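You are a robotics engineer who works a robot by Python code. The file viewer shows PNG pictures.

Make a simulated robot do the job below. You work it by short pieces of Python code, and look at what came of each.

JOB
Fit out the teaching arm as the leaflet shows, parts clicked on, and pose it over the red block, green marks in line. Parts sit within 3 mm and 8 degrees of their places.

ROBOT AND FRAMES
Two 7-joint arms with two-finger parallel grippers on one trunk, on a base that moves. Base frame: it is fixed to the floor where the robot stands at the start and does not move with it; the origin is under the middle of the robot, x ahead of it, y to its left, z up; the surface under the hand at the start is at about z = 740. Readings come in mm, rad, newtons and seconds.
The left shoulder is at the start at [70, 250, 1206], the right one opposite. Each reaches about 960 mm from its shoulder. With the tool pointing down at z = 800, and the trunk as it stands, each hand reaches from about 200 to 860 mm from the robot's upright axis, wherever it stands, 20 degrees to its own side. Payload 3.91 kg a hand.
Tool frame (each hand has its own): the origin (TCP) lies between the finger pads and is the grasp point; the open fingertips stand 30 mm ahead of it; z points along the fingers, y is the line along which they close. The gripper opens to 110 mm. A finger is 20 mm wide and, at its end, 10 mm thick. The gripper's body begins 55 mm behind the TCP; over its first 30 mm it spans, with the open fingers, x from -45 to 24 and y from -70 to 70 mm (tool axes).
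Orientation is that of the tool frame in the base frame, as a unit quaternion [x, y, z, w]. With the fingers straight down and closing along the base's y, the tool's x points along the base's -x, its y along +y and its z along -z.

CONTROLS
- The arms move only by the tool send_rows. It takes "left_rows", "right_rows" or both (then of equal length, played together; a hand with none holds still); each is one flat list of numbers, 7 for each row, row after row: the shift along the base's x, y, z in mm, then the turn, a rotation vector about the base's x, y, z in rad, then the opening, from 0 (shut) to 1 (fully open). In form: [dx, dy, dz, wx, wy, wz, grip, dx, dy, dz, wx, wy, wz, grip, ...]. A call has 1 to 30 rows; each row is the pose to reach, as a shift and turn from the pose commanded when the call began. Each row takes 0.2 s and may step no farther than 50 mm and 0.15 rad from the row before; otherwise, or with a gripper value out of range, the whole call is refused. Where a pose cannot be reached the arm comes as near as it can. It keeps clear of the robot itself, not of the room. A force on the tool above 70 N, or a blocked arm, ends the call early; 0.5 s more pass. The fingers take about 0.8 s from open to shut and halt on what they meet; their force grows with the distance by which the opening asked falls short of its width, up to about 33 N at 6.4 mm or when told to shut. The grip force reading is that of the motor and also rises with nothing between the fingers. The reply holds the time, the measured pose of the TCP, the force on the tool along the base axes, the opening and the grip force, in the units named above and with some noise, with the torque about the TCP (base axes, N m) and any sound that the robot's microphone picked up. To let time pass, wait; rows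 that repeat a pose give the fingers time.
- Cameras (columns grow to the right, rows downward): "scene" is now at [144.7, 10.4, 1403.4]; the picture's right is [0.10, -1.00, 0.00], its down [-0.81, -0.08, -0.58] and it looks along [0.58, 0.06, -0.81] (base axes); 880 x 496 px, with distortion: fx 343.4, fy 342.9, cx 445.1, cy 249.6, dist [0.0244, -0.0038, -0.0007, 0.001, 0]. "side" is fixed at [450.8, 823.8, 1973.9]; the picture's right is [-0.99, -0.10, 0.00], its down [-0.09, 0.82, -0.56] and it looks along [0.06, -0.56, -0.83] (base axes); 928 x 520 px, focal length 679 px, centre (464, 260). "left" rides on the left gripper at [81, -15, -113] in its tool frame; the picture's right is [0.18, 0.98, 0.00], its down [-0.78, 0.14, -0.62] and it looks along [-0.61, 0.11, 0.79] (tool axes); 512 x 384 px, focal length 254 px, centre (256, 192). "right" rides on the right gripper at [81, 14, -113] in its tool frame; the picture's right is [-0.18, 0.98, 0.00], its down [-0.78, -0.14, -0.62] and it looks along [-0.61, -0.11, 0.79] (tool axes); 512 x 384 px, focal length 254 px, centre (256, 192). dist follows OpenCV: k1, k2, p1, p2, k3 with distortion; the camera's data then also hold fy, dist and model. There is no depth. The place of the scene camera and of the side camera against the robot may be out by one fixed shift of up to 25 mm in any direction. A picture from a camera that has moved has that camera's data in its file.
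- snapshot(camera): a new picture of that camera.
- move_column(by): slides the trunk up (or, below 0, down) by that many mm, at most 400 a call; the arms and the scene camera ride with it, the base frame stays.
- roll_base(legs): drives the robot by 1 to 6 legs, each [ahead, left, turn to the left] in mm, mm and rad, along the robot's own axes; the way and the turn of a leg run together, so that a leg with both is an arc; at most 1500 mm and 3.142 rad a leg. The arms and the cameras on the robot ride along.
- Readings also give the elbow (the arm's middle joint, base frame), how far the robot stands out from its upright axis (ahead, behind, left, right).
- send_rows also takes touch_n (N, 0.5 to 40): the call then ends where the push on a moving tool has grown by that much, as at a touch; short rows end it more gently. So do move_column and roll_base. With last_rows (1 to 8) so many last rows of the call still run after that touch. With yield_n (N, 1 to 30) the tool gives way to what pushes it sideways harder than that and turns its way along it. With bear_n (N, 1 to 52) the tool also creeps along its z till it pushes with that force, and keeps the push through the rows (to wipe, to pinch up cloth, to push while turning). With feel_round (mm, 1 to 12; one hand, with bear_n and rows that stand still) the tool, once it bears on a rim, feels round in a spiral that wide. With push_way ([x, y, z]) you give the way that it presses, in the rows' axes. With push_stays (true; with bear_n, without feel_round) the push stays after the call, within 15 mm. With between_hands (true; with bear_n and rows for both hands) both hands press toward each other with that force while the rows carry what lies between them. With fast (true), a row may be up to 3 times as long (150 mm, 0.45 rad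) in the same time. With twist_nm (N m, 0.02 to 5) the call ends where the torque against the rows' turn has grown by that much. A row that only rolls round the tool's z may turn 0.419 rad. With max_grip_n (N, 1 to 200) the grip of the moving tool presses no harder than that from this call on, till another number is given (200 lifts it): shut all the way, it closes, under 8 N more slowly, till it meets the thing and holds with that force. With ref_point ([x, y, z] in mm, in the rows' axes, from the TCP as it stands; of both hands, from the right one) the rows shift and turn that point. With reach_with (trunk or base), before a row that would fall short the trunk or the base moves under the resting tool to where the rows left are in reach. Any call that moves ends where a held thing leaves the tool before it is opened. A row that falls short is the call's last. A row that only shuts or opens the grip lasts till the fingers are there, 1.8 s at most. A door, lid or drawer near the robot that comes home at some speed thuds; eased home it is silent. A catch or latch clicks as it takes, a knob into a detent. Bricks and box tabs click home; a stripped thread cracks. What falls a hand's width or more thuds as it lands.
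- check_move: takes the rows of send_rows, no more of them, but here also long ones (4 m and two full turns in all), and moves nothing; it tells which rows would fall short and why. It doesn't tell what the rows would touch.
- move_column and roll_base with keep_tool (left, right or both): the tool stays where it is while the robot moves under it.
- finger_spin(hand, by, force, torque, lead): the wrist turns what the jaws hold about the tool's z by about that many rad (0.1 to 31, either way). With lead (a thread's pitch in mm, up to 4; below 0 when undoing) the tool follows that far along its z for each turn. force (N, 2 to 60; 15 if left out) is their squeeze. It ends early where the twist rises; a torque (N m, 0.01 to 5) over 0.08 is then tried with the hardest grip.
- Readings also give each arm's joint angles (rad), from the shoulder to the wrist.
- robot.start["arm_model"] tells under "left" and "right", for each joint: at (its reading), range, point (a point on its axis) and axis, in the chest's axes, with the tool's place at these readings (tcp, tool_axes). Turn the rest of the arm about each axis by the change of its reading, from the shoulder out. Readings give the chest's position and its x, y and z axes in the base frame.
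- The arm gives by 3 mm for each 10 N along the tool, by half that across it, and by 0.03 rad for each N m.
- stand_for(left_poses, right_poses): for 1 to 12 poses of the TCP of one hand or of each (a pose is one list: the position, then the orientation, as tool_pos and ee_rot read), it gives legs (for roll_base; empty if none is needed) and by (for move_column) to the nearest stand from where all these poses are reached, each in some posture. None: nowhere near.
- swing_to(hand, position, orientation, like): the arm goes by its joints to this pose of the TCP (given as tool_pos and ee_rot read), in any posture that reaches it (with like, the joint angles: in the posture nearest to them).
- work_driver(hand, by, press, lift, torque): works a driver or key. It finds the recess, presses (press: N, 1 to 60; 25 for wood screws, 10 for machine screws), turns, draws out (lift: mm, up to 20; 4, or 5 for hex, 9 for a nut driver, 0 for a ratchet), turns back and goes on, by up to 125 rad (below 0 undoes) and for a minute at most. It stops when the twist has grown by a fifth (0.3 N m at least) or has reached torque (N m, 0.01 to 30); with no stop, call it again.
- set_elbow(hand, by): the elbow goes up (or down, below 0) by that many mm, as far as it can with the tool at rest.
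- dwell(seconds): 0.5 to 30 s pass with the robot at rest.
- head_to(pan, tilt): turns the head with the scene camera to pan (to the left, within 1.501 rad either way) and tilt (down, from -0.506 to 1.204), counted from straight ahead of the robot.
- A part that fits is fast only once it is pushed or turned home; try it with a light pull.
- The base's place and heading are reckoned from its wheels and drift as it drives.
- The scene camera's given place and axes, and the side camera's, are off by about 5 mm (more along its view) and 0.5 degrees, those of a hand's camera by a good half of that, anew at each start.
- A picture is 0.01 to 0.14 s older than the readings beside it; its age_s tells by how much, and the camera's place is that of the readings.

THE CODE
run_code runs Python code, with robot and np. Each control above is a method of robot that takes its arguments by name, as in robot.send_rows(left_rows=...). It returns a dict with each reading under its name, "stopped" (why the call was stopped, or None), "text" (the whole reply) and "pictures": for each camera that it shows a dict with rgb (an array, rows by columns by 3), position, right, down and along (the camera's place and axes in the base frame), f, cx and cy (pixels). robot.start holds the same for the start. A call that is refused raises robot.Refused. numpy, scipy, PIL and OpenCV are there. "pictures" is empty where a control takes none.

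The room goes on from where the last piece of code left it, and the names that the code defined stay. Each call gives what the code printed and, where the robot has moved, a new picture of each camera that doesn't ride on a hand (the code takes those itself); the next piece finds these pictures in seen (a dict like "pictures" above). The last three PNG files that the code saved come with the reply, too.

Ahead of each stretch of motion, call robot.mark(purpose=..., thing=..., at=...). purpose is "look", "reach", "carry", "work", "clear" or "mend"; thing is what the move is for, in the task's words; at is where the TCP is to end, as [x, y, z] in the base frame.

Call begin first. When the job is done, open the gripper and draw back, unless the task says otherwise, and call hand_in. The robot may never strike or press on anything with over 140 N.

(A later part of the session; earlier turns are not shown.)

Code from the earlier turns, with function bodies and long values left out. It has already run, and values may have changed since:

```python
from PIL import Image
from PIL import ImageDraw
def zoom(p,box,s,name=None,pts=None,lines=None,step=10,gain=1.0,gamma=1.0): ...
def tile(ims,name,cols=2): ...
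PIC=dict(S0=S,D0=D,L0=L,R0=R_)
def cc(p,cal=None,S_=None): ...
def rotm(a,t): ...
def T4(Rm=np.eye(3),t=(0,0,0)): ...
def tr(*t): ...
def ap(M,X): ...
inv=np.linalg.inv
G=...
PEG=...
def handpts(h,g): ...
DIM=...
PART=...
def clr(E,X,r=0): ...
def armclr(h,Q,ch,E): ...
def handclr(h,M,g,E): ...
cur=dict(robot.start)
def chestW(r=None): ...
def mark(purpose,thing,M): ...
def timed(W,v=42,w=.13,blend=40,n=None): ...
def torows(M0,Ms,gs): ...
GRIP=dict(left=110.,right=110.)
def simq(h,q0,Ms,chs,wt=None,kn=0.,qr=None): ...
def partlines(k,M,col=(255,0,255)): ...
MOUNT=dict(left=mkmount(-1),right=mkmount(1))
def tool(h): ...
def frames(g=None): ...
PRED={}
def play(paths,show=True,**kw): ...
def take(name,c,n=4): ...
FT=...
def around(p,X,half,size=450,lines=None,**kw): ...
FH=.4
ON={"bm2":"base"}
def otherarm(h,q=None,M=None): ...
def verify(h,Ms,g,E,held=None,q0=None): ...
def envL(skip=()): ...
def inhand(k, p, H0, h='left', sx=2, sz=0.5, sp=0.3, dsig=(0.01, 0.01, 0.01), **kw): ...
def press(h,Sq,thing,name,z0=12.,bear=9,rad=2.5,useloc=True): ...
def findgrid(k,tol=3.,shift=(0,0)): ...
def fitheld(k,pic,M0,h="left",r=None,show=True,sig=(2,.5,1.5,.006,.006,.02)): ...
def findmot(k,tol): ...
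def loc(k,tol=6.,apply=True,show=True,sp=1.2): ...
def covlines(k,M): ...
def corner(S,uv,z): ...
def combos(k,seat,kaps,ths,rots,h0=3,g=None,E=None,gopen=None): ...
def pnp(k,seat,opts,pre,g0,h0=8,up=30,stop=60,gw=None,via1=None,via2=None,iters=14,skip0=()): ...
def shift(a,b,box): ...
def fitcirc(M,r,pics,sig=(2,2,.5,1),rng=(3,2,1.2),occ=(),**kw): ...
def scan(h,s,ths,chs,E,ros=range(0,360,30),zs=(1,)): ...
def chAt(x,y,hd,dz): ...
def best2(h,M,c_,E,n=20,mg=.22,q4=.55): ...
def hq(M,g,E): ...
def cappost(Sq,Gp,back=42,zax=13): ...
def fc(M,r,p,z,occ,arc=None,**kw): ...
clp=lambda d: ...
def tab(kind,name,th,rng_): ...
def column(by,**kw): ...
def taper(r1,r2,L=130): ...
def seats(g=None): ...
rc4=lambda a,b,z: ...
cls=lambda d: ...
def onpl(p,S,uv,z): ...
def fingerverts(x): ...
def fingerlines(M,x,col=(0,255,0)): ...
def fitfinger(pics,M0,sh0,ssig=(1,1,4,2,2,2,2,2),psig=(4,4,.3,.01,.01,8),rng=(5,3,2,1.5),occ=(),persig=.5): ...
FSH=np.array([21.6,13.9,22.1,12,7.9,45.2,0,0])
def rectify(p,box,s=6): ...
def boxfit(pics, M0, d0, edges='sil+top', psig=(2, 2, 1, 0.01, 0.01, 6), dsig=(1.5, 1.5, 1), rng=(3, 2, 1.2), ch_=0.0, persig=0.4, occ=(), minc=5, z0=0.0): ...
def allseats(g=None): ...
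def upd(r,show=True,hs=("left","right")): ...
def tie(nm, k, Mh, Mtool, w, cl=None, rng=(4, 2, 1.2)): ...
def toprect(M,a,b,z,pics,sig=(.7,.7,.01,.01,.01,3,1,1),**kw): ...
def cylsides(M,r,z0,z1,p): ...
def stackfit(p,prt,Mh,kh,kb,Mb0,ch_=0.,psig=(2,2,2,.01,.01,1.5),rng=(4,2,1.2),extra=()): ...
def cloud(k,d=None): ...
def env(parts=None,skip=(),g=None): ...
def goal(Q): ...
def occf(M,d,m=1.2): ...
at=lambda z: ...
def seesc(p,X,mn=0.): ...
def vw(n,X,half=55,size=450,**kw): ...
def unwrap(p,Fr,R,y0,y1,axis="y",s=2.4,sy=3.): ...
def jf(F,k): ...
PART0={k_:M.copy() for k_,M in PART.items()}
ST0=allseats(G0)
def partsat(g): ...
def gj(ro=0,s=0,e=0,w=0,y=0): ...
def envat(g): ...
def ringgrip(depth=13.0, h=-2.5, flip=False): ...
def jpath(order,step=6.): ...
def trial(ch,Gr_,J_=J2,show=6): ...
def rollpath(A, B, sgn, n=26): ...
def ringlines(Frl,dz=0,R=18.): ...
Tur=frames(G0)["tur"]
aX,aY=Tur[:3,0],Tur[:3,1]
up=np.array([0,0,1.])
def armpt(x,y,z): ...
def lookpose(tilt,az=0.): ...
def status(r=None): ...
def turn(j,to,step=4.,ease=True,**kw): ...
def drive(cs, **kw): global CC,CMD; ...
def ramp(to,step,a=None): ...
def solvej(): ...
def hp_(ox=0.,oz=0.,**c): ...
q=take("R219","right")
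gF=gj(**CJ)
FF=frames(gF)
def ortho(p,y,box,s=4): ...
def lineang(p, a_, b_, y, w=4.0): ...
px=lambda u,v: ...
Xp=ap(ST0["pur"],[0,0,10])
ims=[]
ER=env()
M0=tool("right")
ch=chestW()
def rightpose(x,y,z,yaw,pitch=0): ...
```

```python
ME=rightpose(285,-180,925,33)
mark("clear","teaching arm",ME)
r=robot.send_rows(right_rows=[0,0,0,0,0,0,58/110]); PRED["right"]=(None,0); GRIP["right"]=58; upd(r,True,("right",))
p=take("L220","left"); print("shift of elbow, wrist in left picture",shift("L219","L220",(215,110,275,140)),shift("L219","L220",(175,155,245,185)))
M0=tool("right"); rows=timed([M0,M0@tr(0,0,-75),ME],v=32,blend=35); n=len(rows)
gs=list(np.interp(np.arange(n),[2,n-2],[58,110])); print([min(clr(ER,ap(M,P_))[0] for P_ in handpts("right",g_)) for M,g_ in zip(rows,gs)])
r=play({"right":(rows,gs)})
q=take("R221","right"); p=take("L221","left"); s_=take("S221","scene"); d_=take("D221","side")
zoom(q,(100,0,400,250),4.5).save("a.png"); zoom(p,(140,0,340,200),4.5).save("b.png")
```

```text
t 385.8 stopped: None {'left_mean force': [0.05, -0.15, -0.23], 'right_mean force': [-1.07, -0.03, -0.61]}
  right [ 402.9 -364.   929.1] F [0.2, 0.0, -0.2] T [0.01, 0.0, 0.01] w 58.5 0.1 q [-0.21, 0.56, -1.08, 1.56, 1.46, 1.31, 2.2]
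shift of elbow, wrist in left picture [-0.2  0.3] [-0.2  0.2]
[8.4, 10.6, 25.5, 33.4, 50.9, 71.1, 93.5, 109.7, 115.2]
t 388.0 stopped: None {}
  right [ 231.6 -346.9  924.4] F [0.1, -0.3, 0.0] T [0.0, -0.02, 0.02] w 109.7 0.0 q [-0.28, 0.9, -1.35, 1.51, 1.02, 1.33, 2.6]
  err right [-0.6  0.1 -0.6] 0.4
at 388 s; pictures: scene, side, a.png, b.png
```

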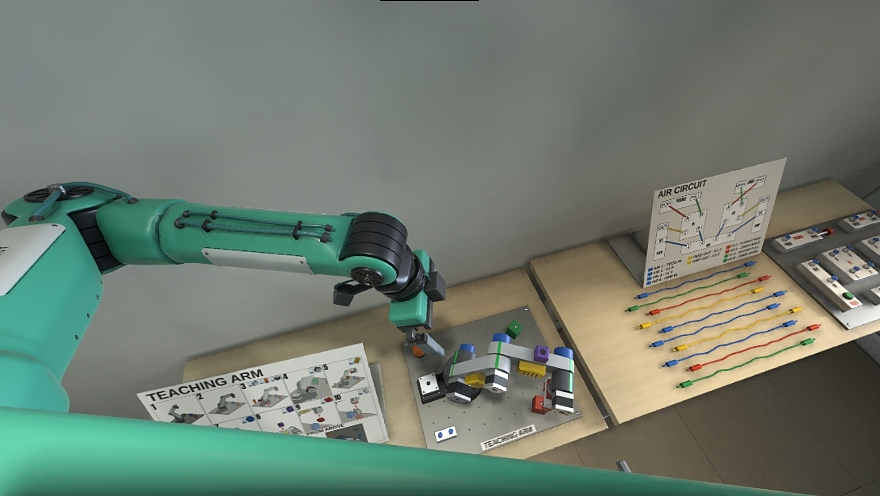

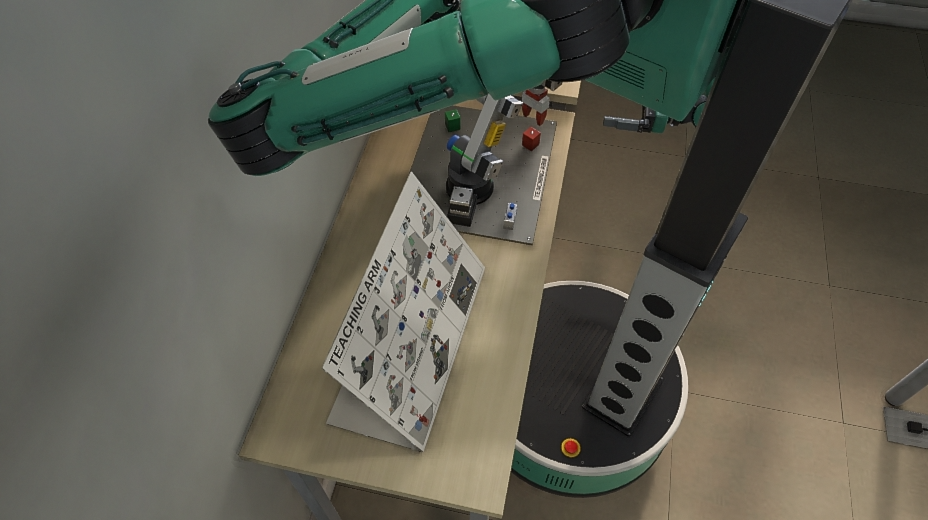

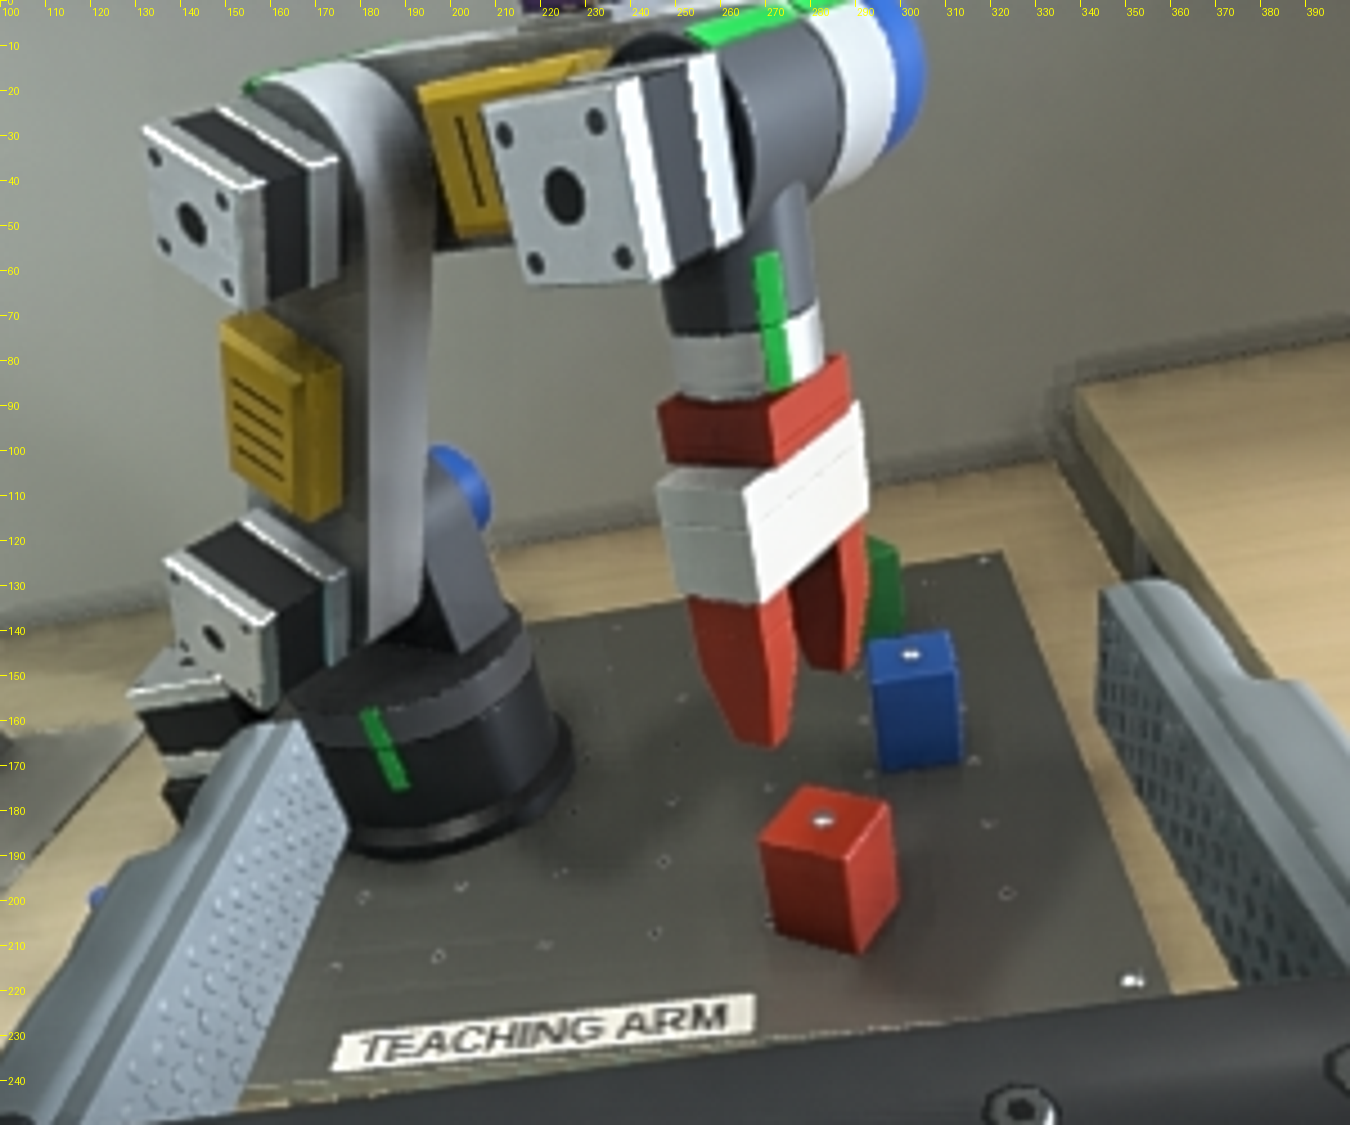

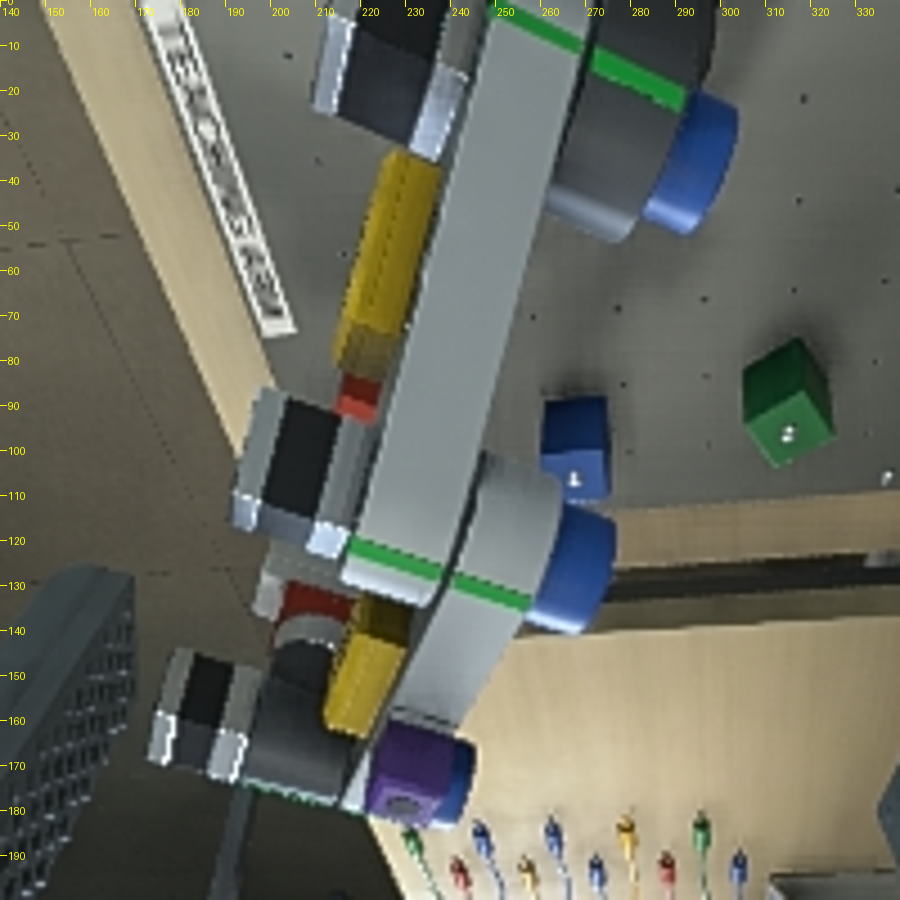

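```python
r=robot.dwell(seconds=4); upd(r,False); print(r.get("heard"))
q=take("R222","right"); p=take("L222","left"); s_=take("S222","scene"); d_=take("D222","side")
print("drift: stack",shift("R221","R222",(245,80,295,165)),"plate",shift("R221","R222",(265,170,305,215)))
q=loc("R222",apply=False)
gM=dict(gF); gM["a2"]-=.6; gM["a3"]-=.4; St=allseats(gM); ln=[]
for k_ in PART0:
    M=St[ON[k_]]@tr(0,0,.8); M[:3,:3]=partsat(gM)[k_][:3,:3]; ln+=fingerlines(M,FSH,(255,255,0)) if k_ in("f1","f2") else partlines(k_,M,(255,255,0))
zoom(q,(110,0,330,220),4.5,lines=ln).save("a.png")
tile([zoom(s_,(395,300,600,460),4),zoom(d_,(410,80,575,250),4)],"b.png",2)
tip=ap(frames(gM)["roll"],[0,0,90]); print("tip",tip,"red block",(411.5,-375.4))
for h in("left","right"): print(h,handclr(h,tool(h),110,{k_:v for k_,v in env().items() if k_ not in("wall","table","table2","leaf","foot")}),cur[h+"_grip_width"])
```

```text
None
drift: stack [0.9 1.6] plate [0.7 1.6]
loc R222 n 9 dx [ 1.7 -0.4 -1. ] dr [-1.8 -0.3  2.2] rms 0.35
tip [ 411.8 -372.9  836.3] red block (411.5, -375.4)
left ((173.2, 'up'), (244.3, 'up')) 109.4
right ((115.9, 'sm2'), (181.6, 'sm2')) 109.7
at 392 s; pictures: scene, side, a.png, b.png
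```

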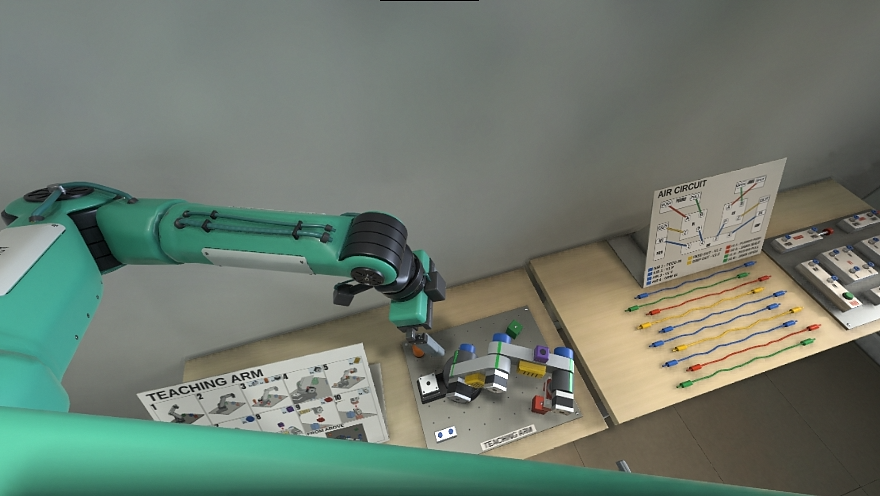

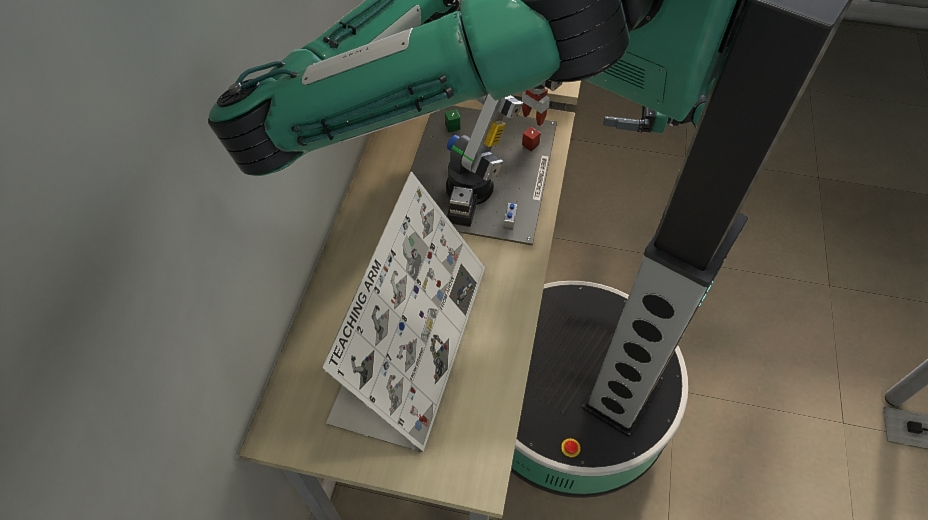

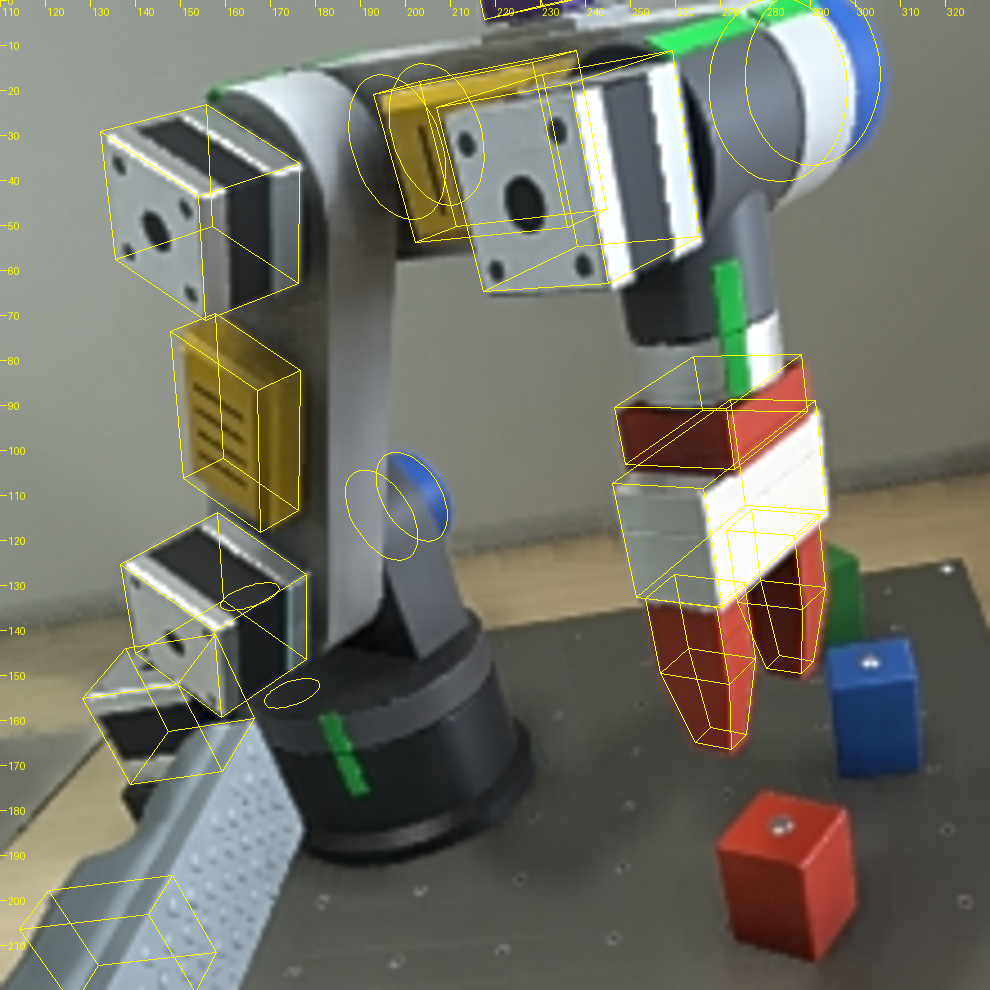

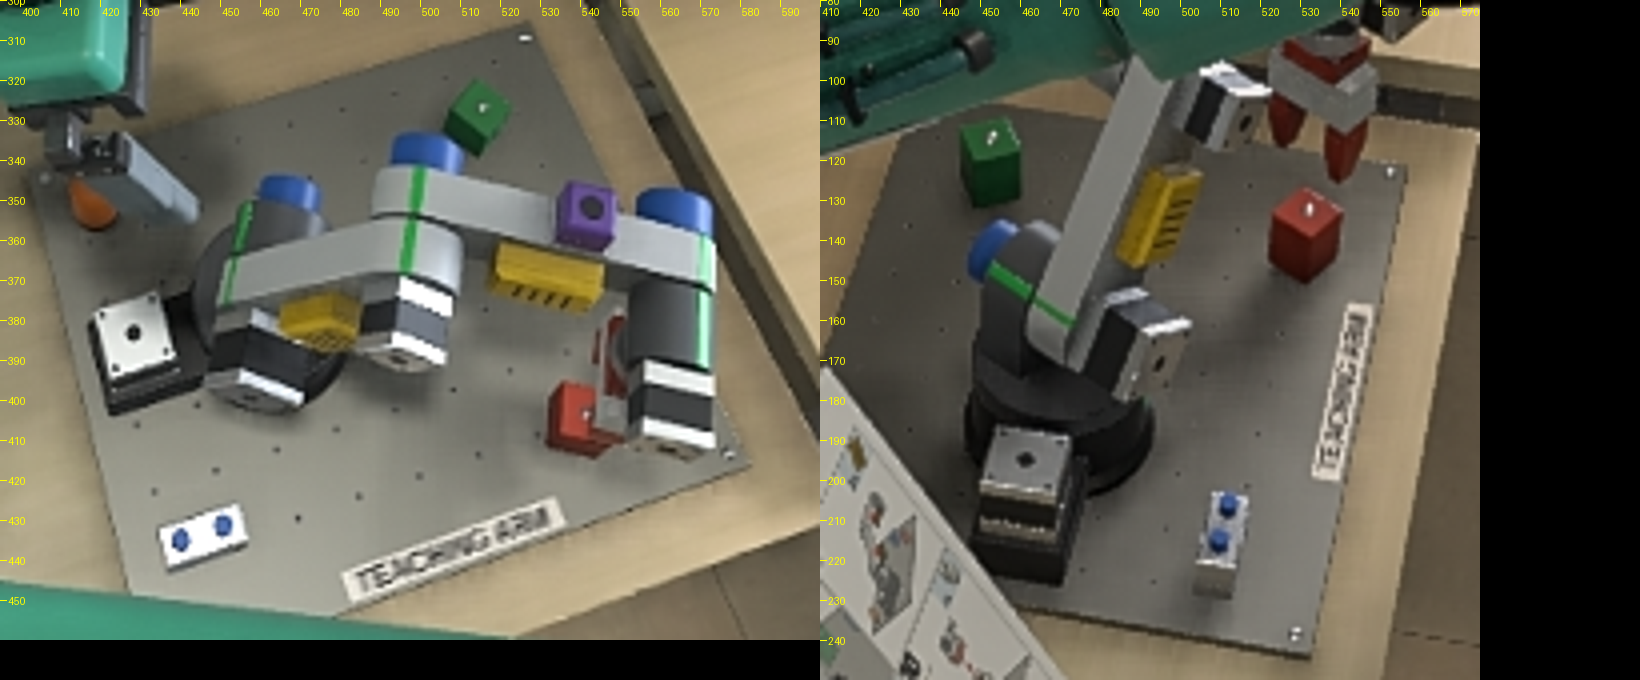

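Request:
hand_in()

```text
Handed in.
```

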